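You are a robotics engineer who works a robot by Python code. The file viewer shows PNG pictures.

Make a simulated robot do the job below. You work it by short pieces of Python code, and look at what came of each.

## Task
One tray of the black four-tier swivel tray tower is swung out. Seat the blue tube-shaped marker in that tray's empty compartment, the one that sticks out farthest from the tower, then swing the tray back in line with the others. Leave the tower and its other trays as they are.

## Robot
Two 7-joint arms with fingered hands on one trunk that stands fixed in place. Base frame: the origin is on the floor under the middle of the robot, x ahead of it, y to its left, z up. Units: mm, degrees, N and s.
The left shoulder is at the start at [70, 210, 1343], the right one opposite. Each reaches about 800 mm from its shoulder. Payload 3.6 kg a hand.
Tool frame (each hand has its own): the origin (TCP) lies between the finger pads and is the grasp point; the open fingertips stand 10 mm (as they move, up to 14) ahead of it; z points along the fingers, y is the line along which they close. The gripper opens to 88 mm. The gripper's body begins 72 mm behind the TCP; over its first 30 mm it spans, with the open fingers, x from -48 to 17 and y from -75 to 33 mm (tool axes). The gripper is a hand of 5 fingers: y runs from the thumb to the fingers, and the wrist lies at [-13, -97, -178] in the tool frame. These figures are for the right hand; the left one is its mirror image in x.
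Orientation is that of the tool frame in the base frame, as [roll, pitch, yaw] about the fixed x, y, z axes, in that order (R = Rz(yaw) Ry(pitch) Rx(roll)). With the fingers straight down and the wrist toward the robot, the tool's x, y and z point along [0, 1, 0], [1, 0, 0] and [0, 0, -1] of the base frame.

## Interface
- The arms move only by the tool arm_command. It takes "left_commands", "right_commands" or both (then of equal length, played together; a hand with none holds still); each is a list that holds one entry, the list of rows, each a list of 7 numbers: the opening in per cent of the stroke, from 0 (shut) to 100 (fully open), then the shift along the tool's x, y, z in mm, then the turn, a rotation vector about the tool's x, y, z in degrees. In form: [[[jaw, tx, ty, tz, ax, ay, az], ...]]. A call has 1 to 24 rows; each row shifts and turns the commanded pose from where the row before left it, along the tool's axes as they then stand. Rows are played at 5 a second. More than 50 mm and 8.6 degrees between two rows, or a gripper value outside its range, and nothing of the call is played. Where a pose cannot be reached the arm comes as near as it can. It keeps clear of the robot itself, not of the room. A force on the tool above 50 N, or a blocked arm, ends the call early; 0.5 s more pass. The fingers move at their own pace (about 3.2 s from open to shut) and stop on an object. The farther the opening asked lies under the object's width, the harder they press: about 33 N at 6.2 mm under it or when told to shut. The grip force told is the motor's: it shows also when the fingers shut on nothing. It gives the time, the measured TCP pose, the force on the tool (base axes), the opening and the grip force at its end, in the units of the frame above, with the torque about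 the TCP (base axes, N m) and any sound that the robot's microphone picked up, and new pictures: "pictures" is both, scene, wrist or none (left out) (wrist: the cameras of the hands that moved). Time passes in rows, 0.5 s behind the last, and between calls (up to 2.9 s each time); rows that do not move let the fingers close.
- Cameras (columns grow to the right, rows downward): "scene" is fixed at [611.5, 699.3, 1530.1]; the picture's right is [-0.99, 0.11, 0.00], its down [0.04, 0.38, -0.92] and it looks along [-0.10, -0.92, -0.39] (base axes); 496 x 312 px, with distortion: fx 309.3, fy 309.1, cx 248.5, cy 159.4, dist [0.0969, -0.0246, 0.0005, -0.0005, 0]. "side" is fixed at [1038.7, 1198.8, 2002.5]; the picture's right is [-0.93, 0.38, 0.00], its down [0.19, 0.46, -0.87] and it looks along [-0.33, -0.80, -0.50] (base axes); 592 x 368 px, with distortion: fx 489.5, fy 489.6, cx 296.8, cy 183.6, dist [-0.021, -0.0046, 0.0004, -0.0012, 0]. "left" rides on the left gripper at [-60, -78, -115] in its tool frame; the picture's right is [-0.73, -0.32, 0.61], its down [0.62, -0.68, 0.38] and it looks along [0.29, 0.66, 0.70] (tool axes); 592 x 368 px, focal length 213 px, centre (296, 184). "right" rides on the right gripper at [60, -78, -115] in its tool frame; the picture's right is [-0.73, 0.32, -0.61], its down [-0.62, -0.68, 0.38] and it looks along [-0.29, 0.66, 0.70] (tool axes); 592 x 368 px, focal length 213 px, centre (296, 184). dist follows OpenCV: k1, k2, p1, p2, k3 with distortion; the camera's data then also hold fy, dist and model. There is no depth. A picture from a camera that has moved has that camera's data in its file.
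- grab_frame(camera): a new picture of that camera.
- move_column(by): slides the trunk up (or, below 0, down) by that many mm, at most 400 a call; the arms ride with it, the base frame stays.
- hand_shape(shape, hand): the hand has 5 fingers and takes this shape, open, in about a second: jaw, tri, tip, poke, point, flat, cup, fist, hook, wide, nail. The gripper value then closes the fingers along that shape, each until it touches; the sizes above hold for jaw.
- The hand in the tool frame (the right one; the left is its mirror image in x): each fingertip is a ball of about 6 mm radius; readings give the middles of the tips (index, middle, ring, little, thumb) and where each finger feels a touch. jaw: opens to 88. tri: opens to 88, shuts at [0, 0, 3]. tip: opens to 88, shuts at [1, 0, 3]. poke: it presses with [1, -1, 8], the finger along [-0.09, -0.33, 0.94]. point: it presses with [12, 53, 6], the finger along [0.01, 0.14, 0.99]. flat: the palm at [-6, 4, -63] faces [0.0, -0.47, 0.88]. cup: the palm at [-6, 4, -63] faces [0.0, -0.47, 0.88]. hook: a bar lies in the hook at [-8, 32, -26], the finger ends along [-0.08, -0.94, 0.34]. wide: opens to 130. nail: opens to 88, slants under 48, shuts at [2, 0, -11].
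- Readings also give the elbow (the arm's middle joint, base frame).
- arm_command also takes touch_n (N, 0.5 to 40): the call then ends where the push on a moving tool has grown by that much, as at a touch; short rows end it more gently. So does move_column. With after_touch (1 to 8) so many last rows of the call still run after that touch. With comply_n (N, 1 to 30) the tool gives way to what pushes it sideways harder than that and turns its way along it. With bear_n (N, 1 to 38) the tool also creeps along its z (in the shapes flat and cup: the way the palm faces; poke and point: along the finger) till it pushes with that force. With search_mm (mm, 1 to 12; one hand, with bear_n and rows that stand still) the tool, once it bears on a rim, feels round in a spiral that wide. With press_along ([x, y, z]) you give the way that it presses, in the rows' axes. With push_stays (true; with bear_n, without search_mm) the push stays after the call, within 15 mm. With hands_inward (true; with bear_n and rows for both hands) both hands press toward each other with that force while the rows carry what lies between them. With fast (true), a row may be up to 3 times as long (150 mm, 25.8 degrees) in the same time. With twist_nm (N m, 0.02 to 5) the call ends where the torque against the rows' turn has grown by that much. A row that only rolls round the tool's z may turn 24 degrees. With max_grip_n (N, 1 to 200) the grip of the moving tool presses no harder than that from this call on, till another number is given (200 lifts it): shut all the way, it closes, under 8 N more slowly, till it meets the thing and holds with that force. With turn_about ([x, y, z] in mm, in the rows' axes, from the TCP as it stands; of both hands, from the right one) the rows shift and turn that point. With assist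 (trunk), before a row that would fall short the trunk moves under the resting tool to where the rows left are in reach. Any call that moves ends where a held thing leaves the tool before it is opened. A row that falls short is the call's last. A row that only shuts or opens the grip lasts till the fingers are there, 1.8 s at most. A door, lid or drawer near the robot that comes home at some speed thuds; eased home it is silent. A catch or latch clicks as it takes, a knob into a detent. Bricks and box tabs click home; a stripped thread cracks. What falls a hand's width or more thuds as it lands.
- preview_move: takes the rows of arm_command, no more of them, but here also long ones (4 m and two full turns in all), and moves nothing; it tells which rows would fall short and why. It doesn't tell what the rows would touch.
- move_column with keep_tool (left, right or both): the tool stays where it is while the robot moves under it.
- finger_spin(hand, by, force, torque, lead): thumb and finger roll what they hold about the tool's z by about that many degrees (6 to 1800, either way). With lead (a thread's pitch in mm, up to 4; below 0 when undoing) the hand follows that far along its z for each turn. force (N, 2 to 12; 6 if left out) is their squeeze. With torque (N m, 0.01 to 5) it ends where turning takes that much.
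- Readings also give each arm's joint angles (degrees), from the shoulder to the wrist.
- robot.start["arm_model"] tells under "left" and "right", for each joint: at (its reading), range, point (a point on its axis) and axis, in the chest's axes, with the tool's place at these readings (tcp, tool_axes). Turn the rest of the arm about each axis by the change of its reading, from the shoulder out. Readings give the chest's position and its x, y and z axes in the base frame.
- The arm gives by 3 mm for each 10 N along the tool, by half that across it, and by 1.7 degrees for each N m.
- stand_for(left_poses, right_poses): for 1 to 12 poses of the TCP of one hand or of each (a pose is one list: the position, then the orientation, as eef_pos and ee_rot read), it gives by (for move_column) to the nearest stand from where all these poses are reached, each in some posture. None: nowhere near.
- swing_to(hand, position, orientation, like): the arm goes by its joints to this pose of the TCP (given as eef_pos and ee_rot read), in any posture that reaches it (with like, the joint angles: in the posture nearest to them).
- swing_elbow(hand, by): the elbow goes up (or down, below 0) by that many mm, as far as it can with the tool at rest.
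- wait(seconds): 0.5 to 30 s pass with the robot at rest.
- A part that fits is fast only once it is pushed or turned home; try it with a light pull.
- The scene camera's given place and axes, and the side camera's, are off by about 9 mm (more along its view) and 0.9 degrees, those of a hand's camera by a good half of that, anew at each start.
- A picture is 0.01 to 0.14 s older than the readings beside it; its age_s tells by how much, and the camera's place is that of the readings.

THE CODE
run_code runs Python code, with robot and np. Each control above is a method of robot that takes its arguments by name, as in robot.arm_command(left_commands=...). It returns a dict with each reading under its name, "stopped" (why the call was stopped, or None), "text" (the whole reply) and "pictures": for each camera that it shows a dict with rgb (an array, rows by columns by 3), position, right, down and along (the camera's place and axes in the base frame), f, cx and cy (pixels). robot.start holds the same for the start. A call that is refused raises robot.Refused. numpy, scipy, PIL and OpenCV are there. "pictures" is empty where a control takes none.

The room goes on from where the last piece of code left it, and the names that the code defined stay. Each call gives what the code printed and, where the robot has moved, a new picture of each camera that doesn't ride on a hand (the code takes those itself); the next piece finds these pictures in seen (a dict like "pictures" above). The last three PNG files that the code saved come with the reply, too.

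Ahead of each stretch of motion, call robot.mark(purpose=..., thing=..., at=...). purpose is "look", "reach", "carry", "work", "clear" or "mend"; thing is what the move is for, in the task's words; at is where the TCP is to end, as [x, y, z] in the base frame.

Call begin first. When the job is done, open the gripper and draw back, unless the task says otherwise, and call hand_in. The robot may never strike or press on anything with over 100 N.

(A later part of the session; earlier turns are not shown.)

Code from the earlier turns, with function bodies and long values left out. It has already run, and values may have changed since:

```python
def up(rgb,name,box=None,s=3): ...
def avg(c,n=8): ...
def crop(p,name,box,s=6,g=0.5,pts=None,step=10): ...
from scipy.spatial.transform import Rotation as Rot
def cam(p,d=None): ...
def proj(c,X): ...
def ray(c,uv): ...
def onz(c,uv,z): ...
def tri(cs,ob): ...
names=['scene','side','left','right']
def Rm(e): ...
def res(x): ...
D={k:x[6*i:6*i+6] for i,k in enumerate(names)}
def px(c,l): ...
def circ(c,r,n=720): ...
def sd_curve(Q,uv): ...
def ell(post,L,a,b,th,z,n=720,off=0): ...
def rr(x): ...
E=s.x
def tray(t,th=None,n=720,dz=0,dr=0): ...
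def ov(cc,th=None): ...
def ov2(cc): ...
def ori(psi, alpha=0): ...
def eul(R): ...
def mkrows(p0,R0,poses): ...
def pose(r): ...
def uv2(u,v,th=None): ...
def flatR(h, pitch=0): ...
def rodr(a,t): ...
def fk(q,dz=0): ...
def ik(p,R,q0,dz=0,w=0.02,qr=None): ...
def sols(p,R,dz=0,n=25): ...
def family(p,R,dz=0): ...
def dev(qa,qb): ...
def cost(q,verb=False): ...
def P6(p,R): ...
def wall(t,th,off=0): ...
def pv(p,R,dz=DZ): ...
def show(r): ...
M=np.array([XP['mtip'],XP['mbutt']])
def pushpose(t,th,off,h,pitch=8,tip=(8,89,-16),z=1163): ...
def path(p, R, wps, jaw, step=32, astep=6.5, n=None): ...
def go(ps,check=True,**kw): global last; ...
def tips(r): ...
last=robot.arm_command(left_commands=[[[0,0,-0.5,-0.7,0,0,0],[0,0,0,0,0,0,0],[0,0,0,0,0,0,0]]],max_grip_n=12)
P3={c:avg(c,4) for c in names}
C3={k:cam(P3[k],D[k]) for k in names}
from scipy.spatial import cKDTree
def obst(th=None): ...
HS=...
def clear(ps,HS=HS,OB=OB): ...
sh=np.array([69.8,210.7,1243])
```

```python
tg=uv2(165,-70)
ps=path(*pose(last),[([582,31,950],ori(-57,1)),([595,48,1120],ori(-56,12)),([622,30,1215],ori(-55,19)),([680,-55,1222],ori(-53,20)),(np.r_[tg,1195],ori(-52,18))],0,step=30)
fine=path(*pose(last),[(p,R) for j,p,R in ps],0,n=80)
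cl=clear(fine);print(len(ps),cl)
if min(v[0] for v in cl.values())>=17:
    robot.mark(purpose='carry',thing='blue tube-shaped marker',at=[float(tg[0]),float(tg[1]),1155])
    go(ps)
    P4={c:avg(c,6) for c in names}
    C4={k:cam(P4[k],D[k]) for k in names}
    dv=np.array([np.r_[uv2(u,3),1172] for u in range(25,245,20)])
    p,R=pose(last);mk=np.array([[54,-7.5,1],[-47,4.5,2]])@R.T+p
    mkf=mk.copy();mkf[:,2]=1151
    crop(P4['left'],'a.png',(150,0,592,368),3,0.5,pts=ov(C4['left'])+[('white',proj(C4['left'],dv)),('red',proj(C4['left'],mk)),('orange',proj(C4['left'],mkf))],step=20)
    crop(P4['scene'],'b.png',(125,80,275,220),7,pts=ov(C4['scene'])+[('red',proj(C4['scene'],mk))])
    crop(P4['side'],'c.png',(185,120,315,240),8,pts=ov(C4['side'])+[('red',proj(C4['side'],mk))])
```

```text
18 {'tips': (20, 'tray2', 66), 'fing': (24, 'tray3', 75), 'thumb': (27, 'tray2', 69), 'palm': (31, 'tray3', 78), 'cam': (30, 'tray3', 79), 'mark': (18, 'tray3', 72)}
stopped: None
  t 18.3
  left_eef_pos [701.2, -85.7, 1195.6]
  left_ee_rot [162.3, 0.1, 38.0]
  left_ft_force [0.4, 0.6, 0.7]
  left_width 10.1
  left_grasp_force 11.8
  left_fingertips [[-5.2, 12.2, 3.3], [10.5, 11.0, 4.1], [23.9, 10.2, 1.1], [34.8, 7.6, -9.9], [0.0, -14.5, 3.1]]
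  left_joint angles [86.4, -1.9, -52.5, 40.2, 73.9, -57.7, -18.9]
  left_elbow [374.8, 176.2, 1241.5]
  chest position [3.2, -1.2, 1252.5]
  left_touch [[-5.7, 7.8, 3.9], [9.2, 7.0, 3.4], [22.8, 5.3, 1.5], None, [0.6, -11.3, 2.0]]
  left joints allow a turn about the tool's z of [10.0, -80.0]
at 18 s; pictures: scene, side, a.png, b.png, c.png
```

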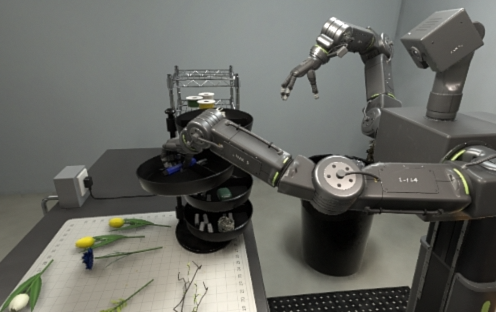

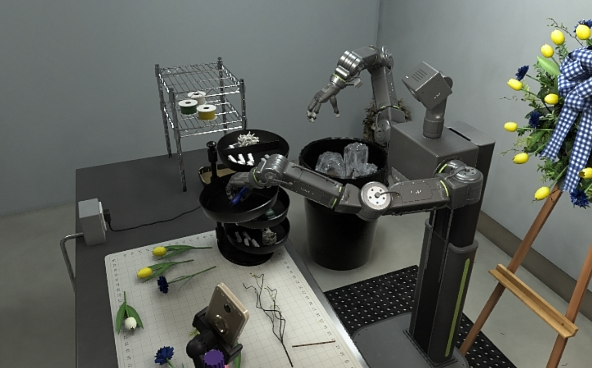

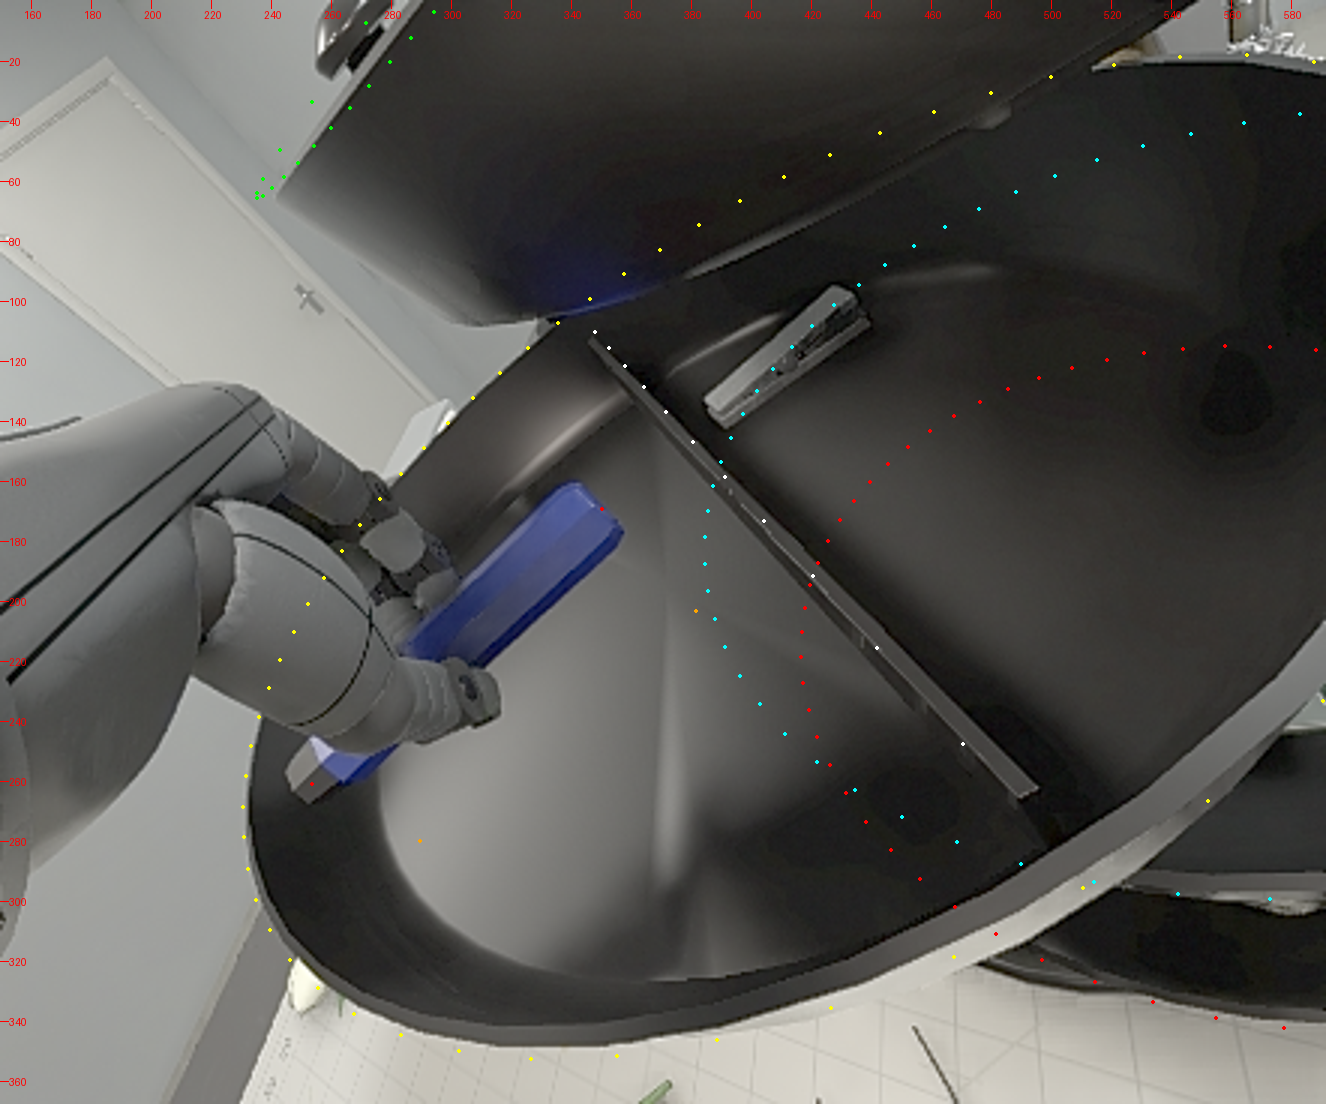

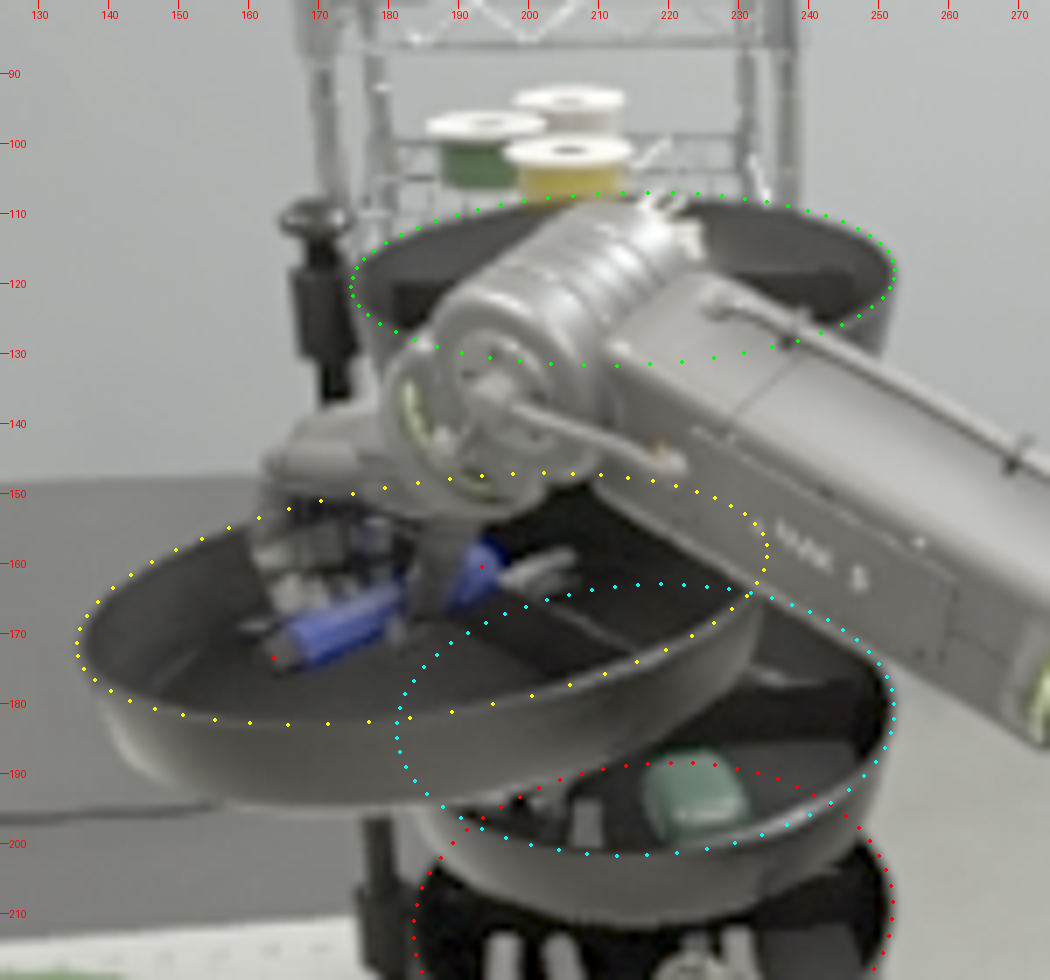

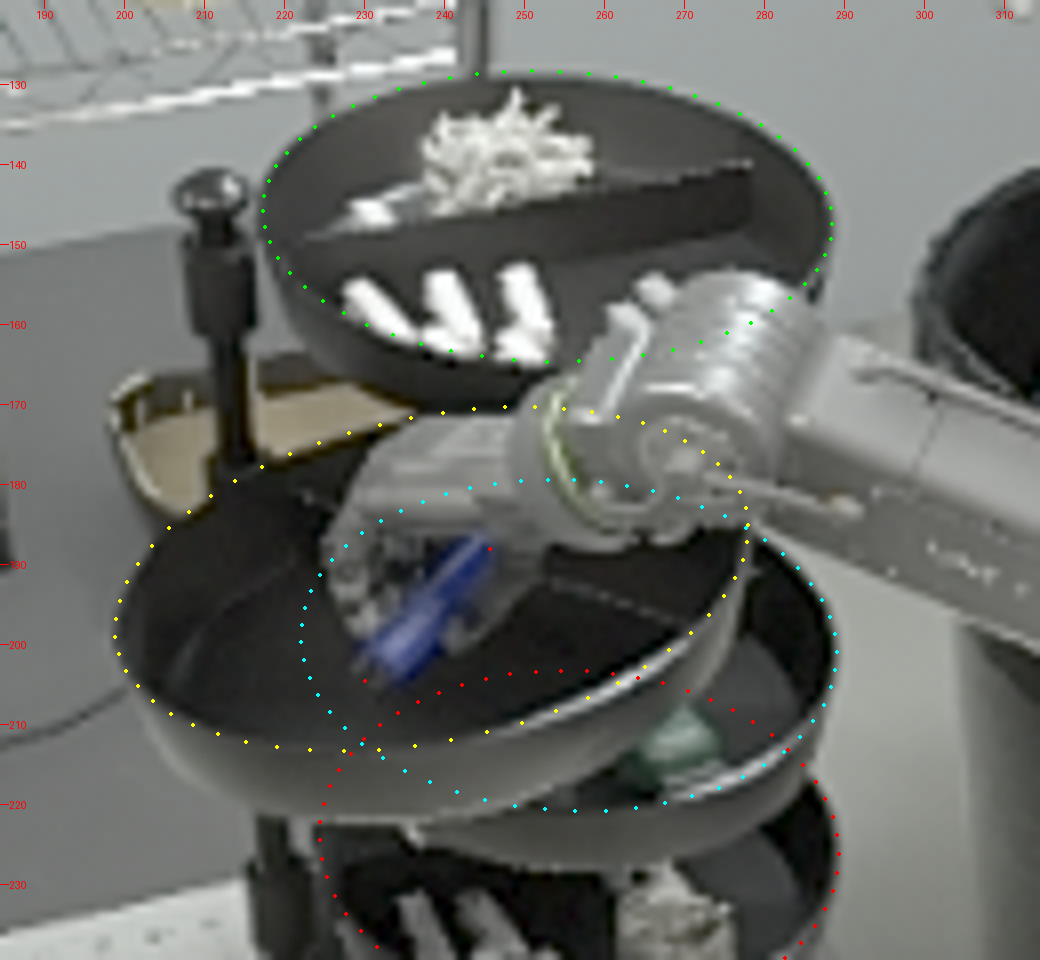

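```python
p,R=pose(last)
tg2=uv2(163,-69)
ps=path(p,R,[(np.r_[tg2,1164],ori(-52,13.5))],0,n=7)
ps+=[(0,np.r_[tg2,z],ori(-52,13.5)) for z in np.arange(1162.7,1149,-1.3)]
go(ps,touch_n=1.8)
P4={c:avg(c,4) for c in names}
C4={k:cam(P4[k],D[k]) for k in names}
crop(P4['left'],'a.png',(150,0,592,368),3,0.5,pts=ov(C4['left'])[2:],step=20)
crop(P4['scene'],'b.png',(125,80,275,220),7)
```

```text
stopped: stopped in row 16 (left hand): the force on the tool changed by as much as was asked; the commanded pose now lies on the row's line, as far along as the tool got
  t 22.1
  left_eef_pos [704.8, -87.3, 1154.0]
  left_ee_rot [166.2, 0.0, 37.8]
  left_ft_force [-0.1, -0.1, 0.7]
  left_width 10.0
  left_grasp_force 11.5
  left_fingertips [[-4.0, 12.0, 4.3], [10.5, 11.0, 4.1], [23.3, 10.2, -0.1], [34.8, 7.6, -9.9], [-0.7, -14.5, 3.3]]
  left_joint angles [92.6, -1.5, -80.6, 34.4, 100.5, -49.0, -21.8]
  left_elbow [376.7, 173.8, 1263.7]
  chest position [3.4, -2.3, 1252.2]
  left_touch [[-3.6, 8.2, 2.9], [8.6, 7.2, 3.4], [22.9, 5.6, -0.5], None, [0.2, -9.3, 1.5]]
  left joints allow a turn about the tool's z of [0.0, -80.0]
  stopped in row 16 (left hand) the force on the tool changed by as much as was asked; the commanded pose now lies on the row's line, as far along as the tool got
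at 22 s; pictures: scene, side, a.png, b.png
```

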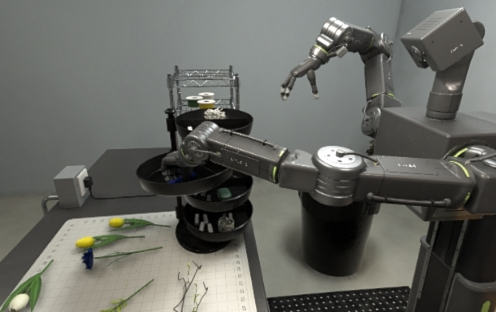

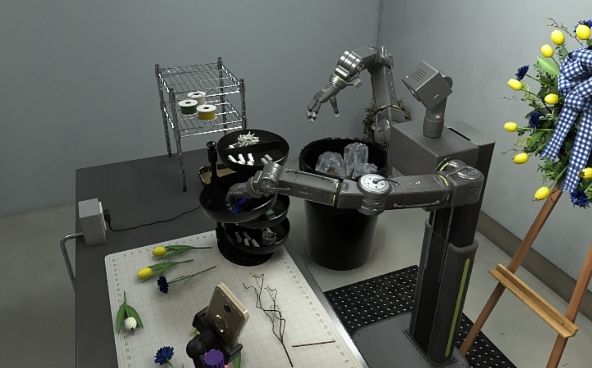

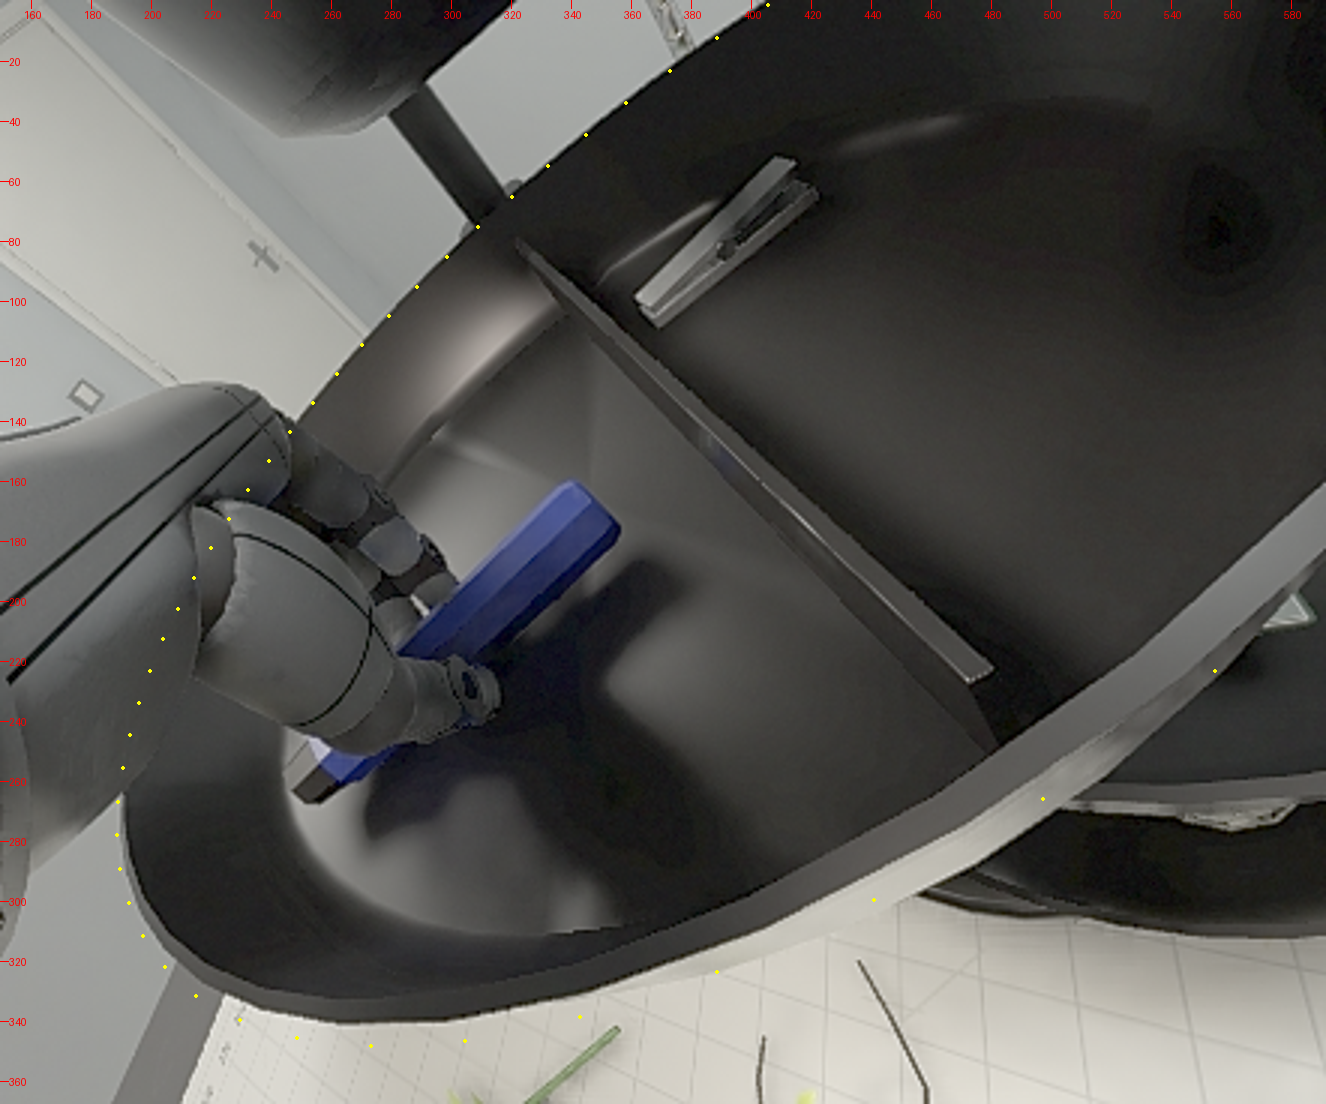

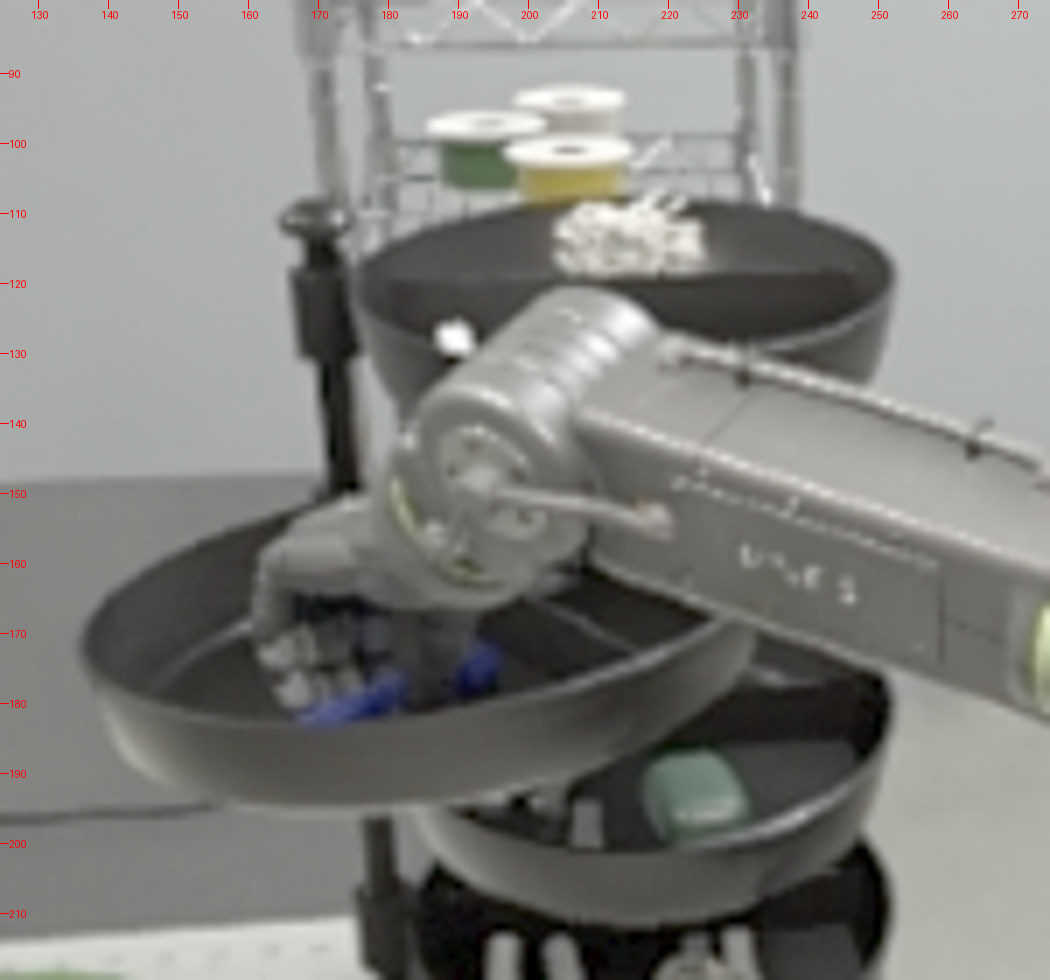

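```python
p,R=pose(last)
stg=pushpose(-75,E[7],58,-32,z=1185)
print(stg[0],np.linalg.norm(stg[0]+stg[1]@[13,-97,-178]-sh))
def mix(A,B,f): return A@Rot.from_rotvec(f*Rot.from_matrix(A.T@B).as_rotvec()).as_matrix()
rel=[(34,p+[0,0,0.6],R),(34,p+[0,0,1.6],R),(34,p+[0,0,2.5],R),(34,p+[0,0,3],R)]
Ra=ori(-52,18)
ps=rel+path(p+[0,0,3],R,[([703,-85,1185],ori(-52,16)),([705,-65,1218],mix(Ra,stg[1],.12)),([715,0,1222],mix(Ra,stg[1],.55)),stg],34,step=22,astep=7.5)
print(len(ps));print(clear(ps,{k:v for k,v in HS.items() if k!='mark'}))
print([round(np.linalg.norm(q+Q@[13,-97,-178]-sh)) for j,q,Q in ps])
rows=np.array(mkrows(p,R,ps));print(np.linalg.norm(rows[:,1:4],axis=1).round(0),np.linalg.norm(rows[:,4:],axis=1).round(1))
print(robot.preview_move(left_commands=[rows.tolist()])['text'])
seq=ps[6::3]+[ps[-1]]+[(100,*pushpose(-75,th,3,-40+(th-124)*.3)) for th in (124,140,160,179)]
print(robot.preview_move(left_commands=[mkrows(p,R,seq)])['text'])
```

```text
[ 729.88247525    3.03927965 1202.79930678] 576.4991847566063
20
{'tips': (7, 'tray2', 18), 'fing': (27, 'tray3', 5), 'thumb': (22, 'tray2', 0), 'palm': (33, 'tray3', 5), 'cam': (28, 'tray3', 4)}
[593, 594, 594, 594, 592, 590, 589, 589, 588, 587, 587, 587, 587, 587, 586, 584, 582, 580, 578, 576]
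[ 1.  1.  1.  0.  9. 17. 24. 19. 14. 15. 15. 12.  8.  3.  3.  4.  5.  5.  5.  2.] [0.  0.  0.  0.  0.6 1.4 4.6 8.1 7.1 7.4 7.5 7.6 7.5 7.4 7.4 7.4 7.4 7.4 5.7 2.9]
every row is in reach
left fingertips at the last pose, as now bent (base frame): [[741.0, -3.0, 1206.0], [738.0, -2.0, 1192.0], [736.0, 3.0, 1180.0], [733.0, 14.0, 1169.0], [714.0, 0.0, 1205.0]]
every row is in reach
left fingertips at the last pose, as now bent (base frame): [[500.0, -118.0, 1184.0], [497.0, -118.0, 1170.0], [494.0, -113.0, 1158.0], [490.0, -103.0, 1147.0], [473.0, -119.0, 1183.0]]
at 22 s; pictures: scene, side
```

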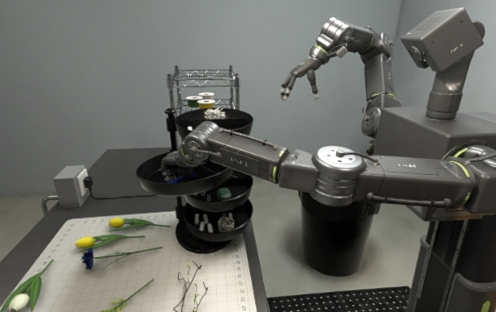

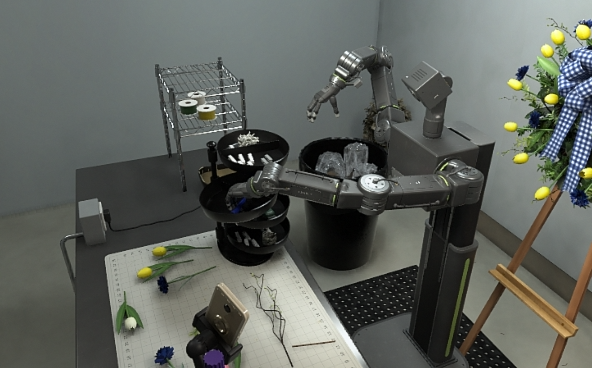

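```python
stg=pushpose(-75,E[7],70,-31,z=1193)
ps=rel+path(p+[0,0,3],R,[([703,-85,1185],ori(-52,16)),([706,-70,1218],mix(Ra,stg[1],.14)),([719,-22,1232],mix(Ra,stg[1],.58)),stg],34,step=20,astep=7.5)
cl=clear(ps,{k:v for k,v in HS.items() if k!='mark'});print(len(ps),cl,stg[0])
if min(v[0] for v in cl.values())>=15:
    robot.mark(purpose='clear',thing='blue tube-shaped marker',at=[float(a) for a in stg[0]])
    r=go(ps)
    P5={c:avg(c,6) for c in names}
    C5={k:cam(P5[k],D[k]) for k in names}
    crop(P5['left'],'a.png',(150,0,592,368),3,0.5,pts=ov(C5['left'])[2:],step=20)
    crop(P5['scene'],'b.png',(105,80,275,220),7,pts=ov(C5['scene'])[2:])
    crop(P5['side'],'c.png',(185,120,315,260),7,pts=ov(C5['side'])[2:])
```

```text
20 {'tips': (14, 'tray2', 17), 'fing': (28, 'tray3', 5), 'thumb': (22, 'tray2', 0), 'palm': (33, 'tray3', 5), 'cam': (28, 'tray3', 4)} [ 737.45807628   10.96720444 1210.79930678]
at 22 s; pictures: none, as the robot has not moved
```

```python
stg=pushpose(-75,E[7],73,-31,z=1198)
ps=rel+path(p+[0,0,3],R,[([703,-85,1185],ori(-52,16)),([706,-70,1218],mix(Ra,stg[1],.14)),([719,-20,1234],mix(Ra,stg[1],.58)),stg],34,step=20,astep=7.5)
cl=clear(ps,{k:v for k,v in HS.items() if k!='mark'});print(len(ps),cl,stg[0])
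if min(v[0] for v in cl.values())>=15:
    robot.mark(purpose='clear',thing='blue tube-shaped marker',at=[float(a) for a in stg[0]])
    r=go(ps)
    P5={c:avg(c,6) for c in names}
    C5={k:cam(P5[k],D[k]) for k in names}
    crop(P5['left'],'a.png',(150,0,592,368),3,0.5,pts=ov(C5['left'])[2:],step=20)
    crop(P5['scene'],'b.png',(105,80,275,220),7,pts=ov(C5['scene'])[2:])
    crop(P5['side'],'c.png',(185,120,315,260),7,pts=ov(C5['side'])[2:])
```

```text
20 {'tips': (19, 'tray2', 17), 'fing': (28, 'tray3', 5), 'thumb': (22, 'tray2', 0), 'palm': (33, 'tray3', 5), 'cam': (28, 'tray3', 4)} [ 739.30118542   13.3342593  1215.79930678]
Traceback (most recent call last):
  File "code26", line 7, in <module>
    r=go(ps)
  File "code18", line 19, in go
    last=robot.arm_command(left_commands=[rows],**kw);show(last);return last
Refused: row 8 steps farther than a row can; nothing moved
at 22 s; pictures: scene, side
```

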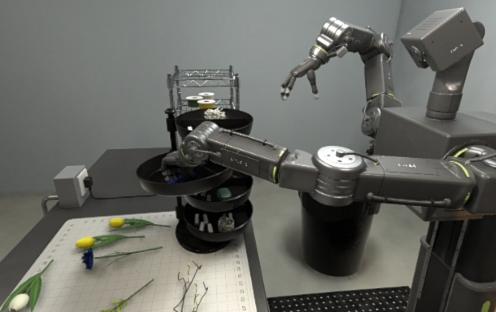

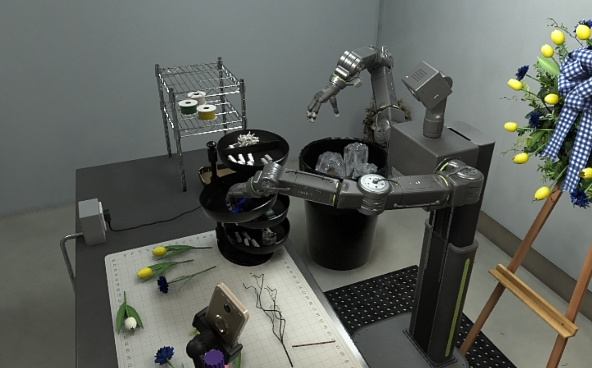

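```python
ps=rel+path(p+[0,0,3],R,[([703,-85,1185],ori(-52,16)),([706,-70,1218],mix(Ra,stg[1],.14)),([719,-20,1234],mix(Ra,stg[1],.58)),stg],34,step=20,astep=7.5,n=19)
rows=np.array(mkrows(p,R,ps));print(np.linalg.norm(rows[:,4:],axis=1).round(1))
r=go(ps)
P5={c:avg(c,6) for c in names}
C5={k:cam(P5[k],D[k]) for k in names}
crop(P5['left'],'a.png',(150,0,592,368),3,0.5,pts=ov(C5['left'])[2:],step=20)
crop(P5['scene'],'b.png',(105,80,275,220),7,pts=ov(C5['scene'])[2:])
crop(P5['side'],'c.png',(185,120,315,260),7,pts=ov(C5['side'])[2:])
```

```text
[0.  0.  0.  0.  0.4 1.  1.9 6.7 7.2 6.1 6.1 6.1 6.2 6.2 6.2 6.1 6.1 6.1 6.1 6.1 6.1 4.7 2.4]
stopped: None
  t 28.6
  left_eef_pos [737.5, 13.7, 1216.5]
  left_ee_rot [-116.9, 82.0, 150.4]
  left_ft_force [-0.1, 0.0, -0.3]
  left_width 30.8
  left_grasp_force 0.0
  left_fingertips [[-4.9, 21.3, 2.9], [10.3, 20.4, 2.6], [22.7, 21.1, 1.6], [35.8, 23.0, -11.1], [0.2, -22.0, 1.6]]
  left_joint angles [76.5, 16.9, -58.0, 43.8, 127.0, -38.4, 27.5]
  left_elbow [365.1, 275.4, 1186.5]
  chest position [2.9, -0.4, 1252.9]
  left joints allow a turn about the tool's z of [30.0, -40.0]
at 29 s; pictures: scene, side, a.png, b.png, c.png
```

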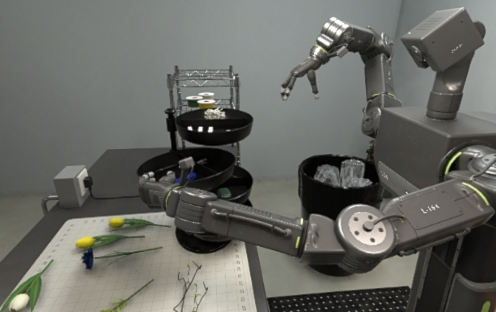

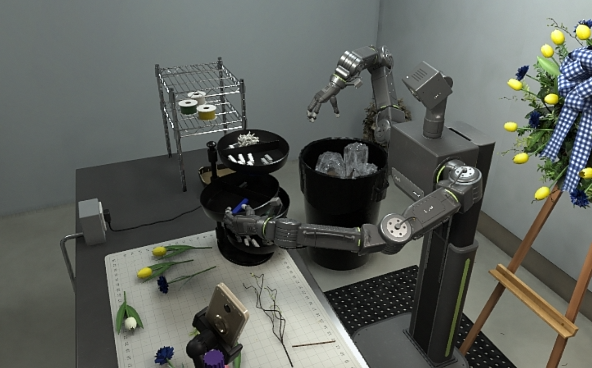

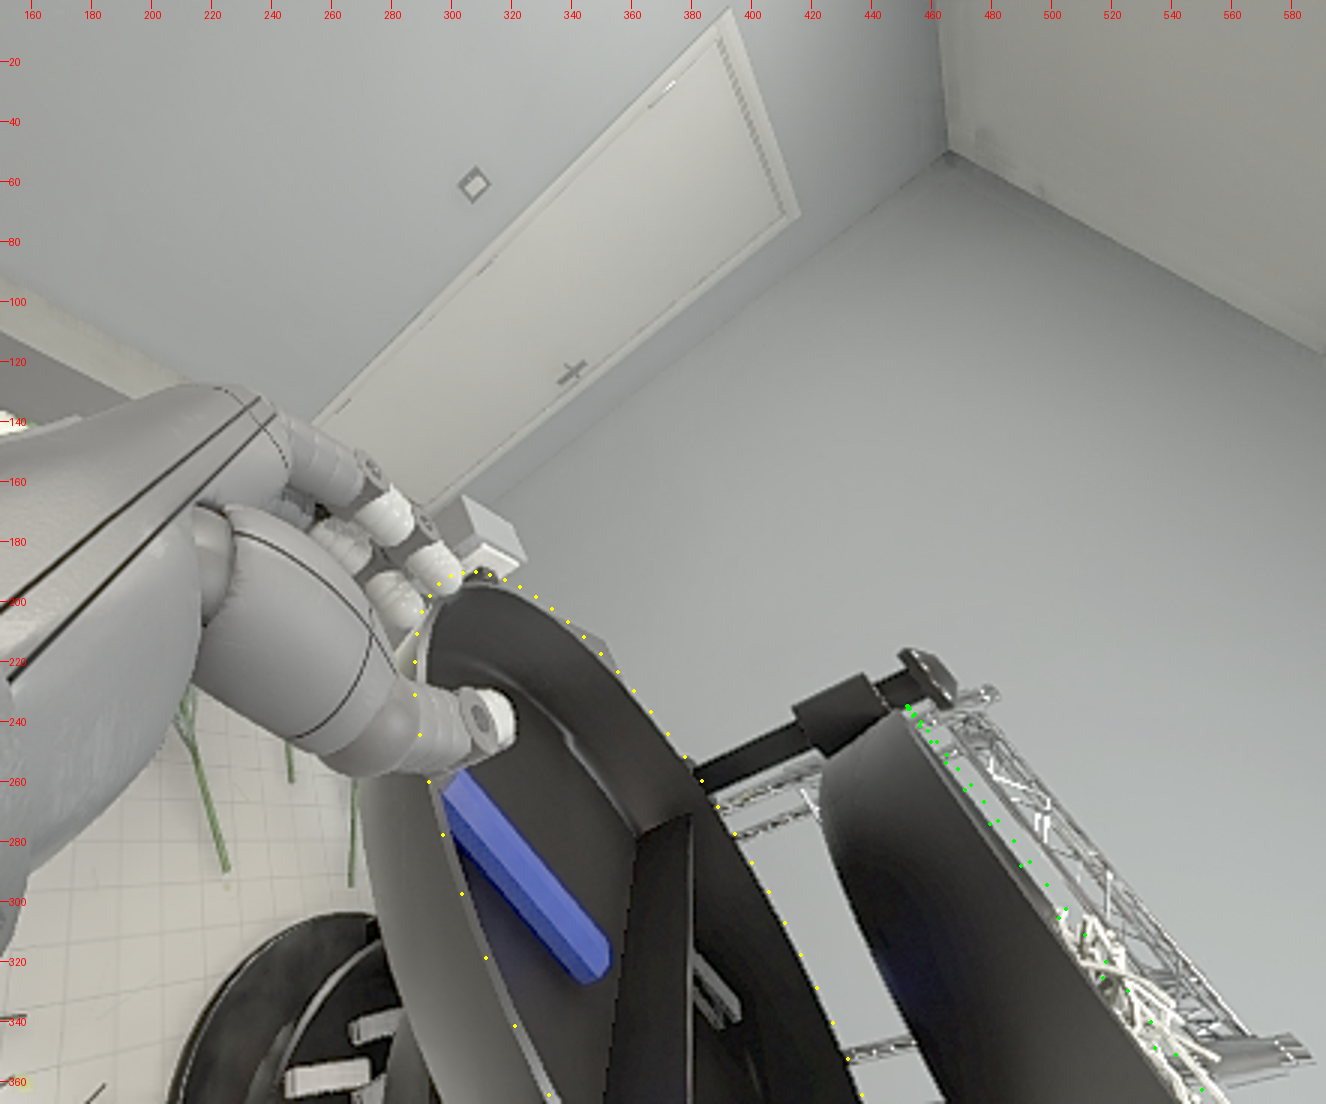

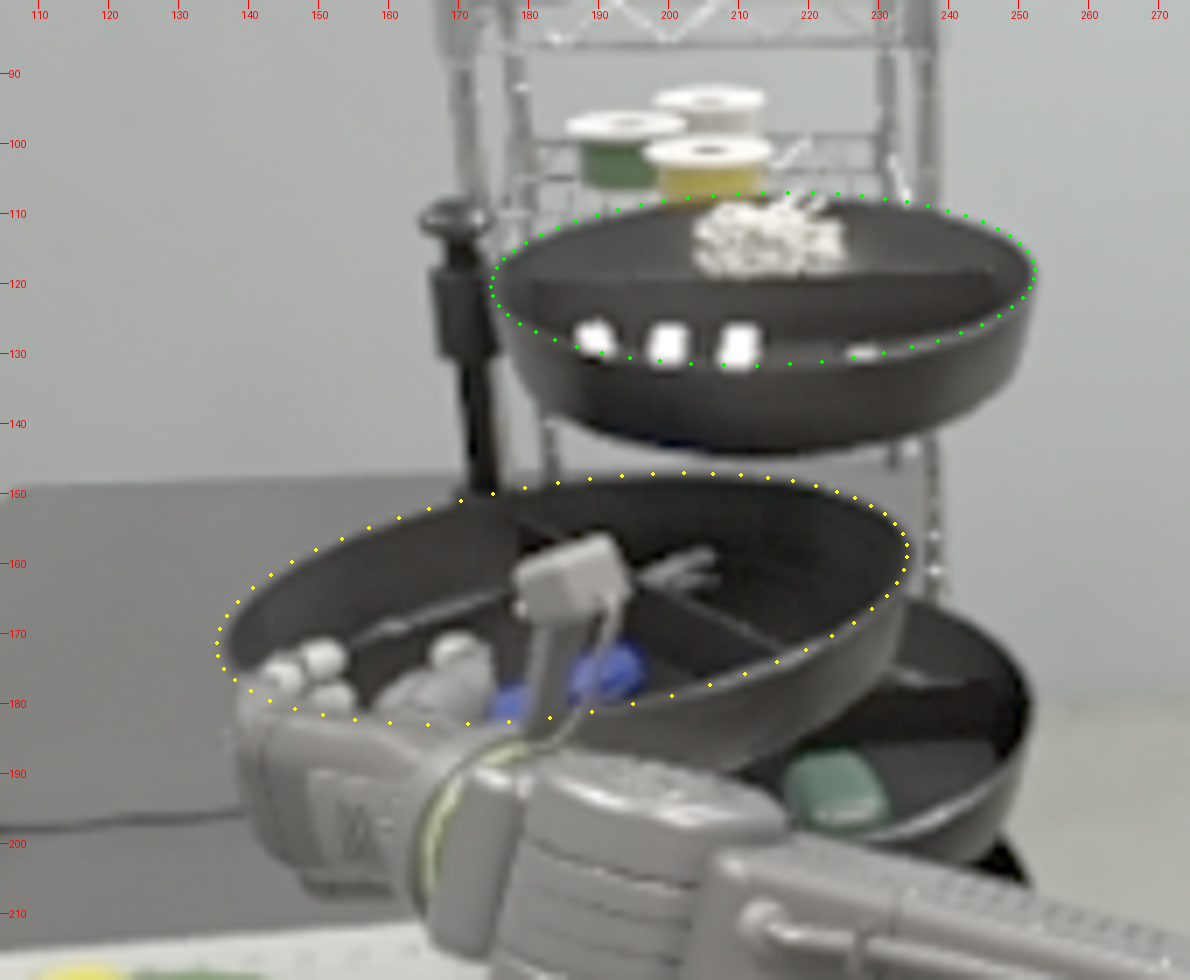

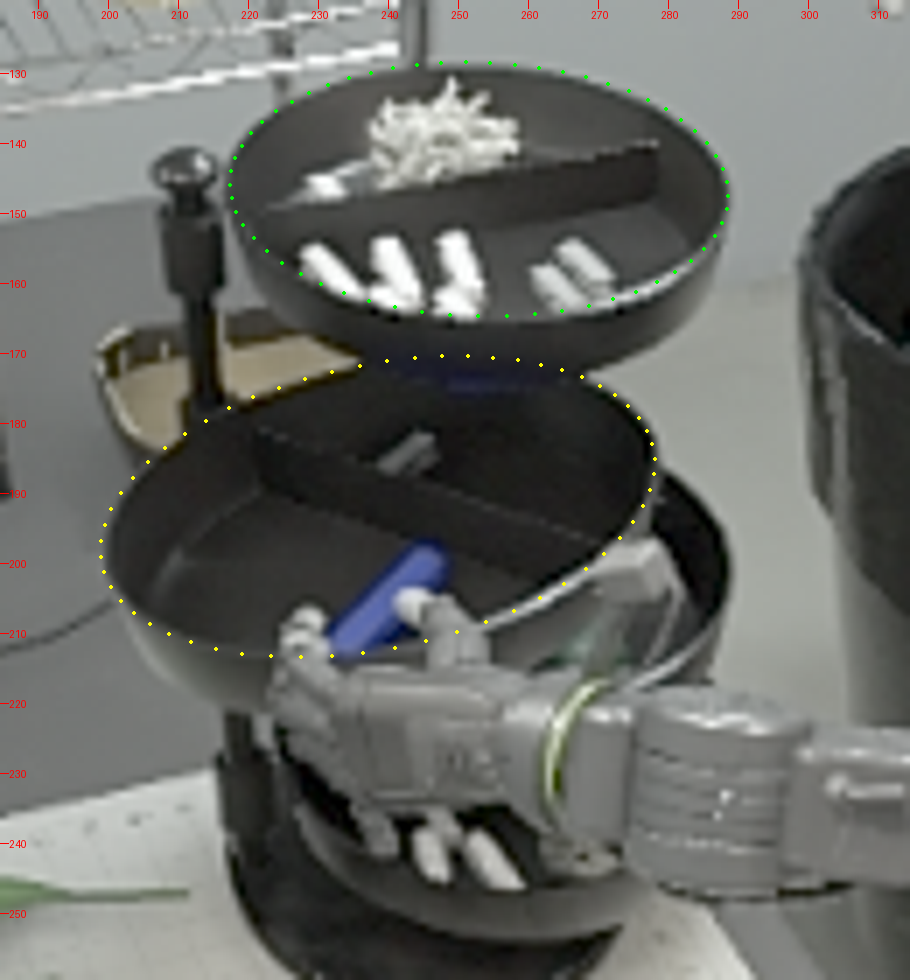

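```python
robot.mark(purpose='reach',thing='swung-out tray',at=[float(a) for a in pushpose(-75,E[7],5,-41)[0]])
last=robot.hand_shape(shape='flat',hand='left');show(last)
print(tips(last).round(0))
P5={c:avg(c,6) for c in names}
C5={k:cam(P5[k],D[k]) for k in names}
crop(P5['left'],'a.png',(150,0,592,368),3,0.5,pts=ov(C5['left'])[2:]+[('red',proj(C5['left'],tips(last)))],step=20)
crop(P5['right'],'b.png',(100,0,400,240),4,0.6,pts=[('red',proj(C5['right'],tips(last)))],step=20)
crop(P5['side'],'c.png',(185,120,315,260),7,pts=[('red',proj(C5['side'],tips(last)))])
```

```text
stopped: None
  t 29.5
  left_eef_pos [737.3, 12.4, 1216.1]
  left_ee_rot [-117.8, 82.0, 149.4]
  left_ft_force [-1.1, -0.4, -0.2]
  left_width 80.6
  left_grasp_force 0.1
  left_fingertips [[-10.2, 79.2, -18.6], [8.4, 86.8, -12.8], [27.2, 75.8, -13.1], [45.3, 59.5, -25.8], [-38.1, 44.6, -39.3]]
  left_joint angles [76.5, 16.6, -57.9, 43.4, 127.0, -38.5, 27.2]
  left_elbow [365.0, 275.6, 1191.8]
  chest position [2.9, -0.4, 1252.9]
[[ 818.   27. 1218.]
 [ 823.   22. 1198.]
 [ 810.   24. 1181.]
 [ 792.   39. 1166.]
 [ 788.   47. 1251.]]
at 29 s; pictures: scene, side, a.png, b.png, c.png
```

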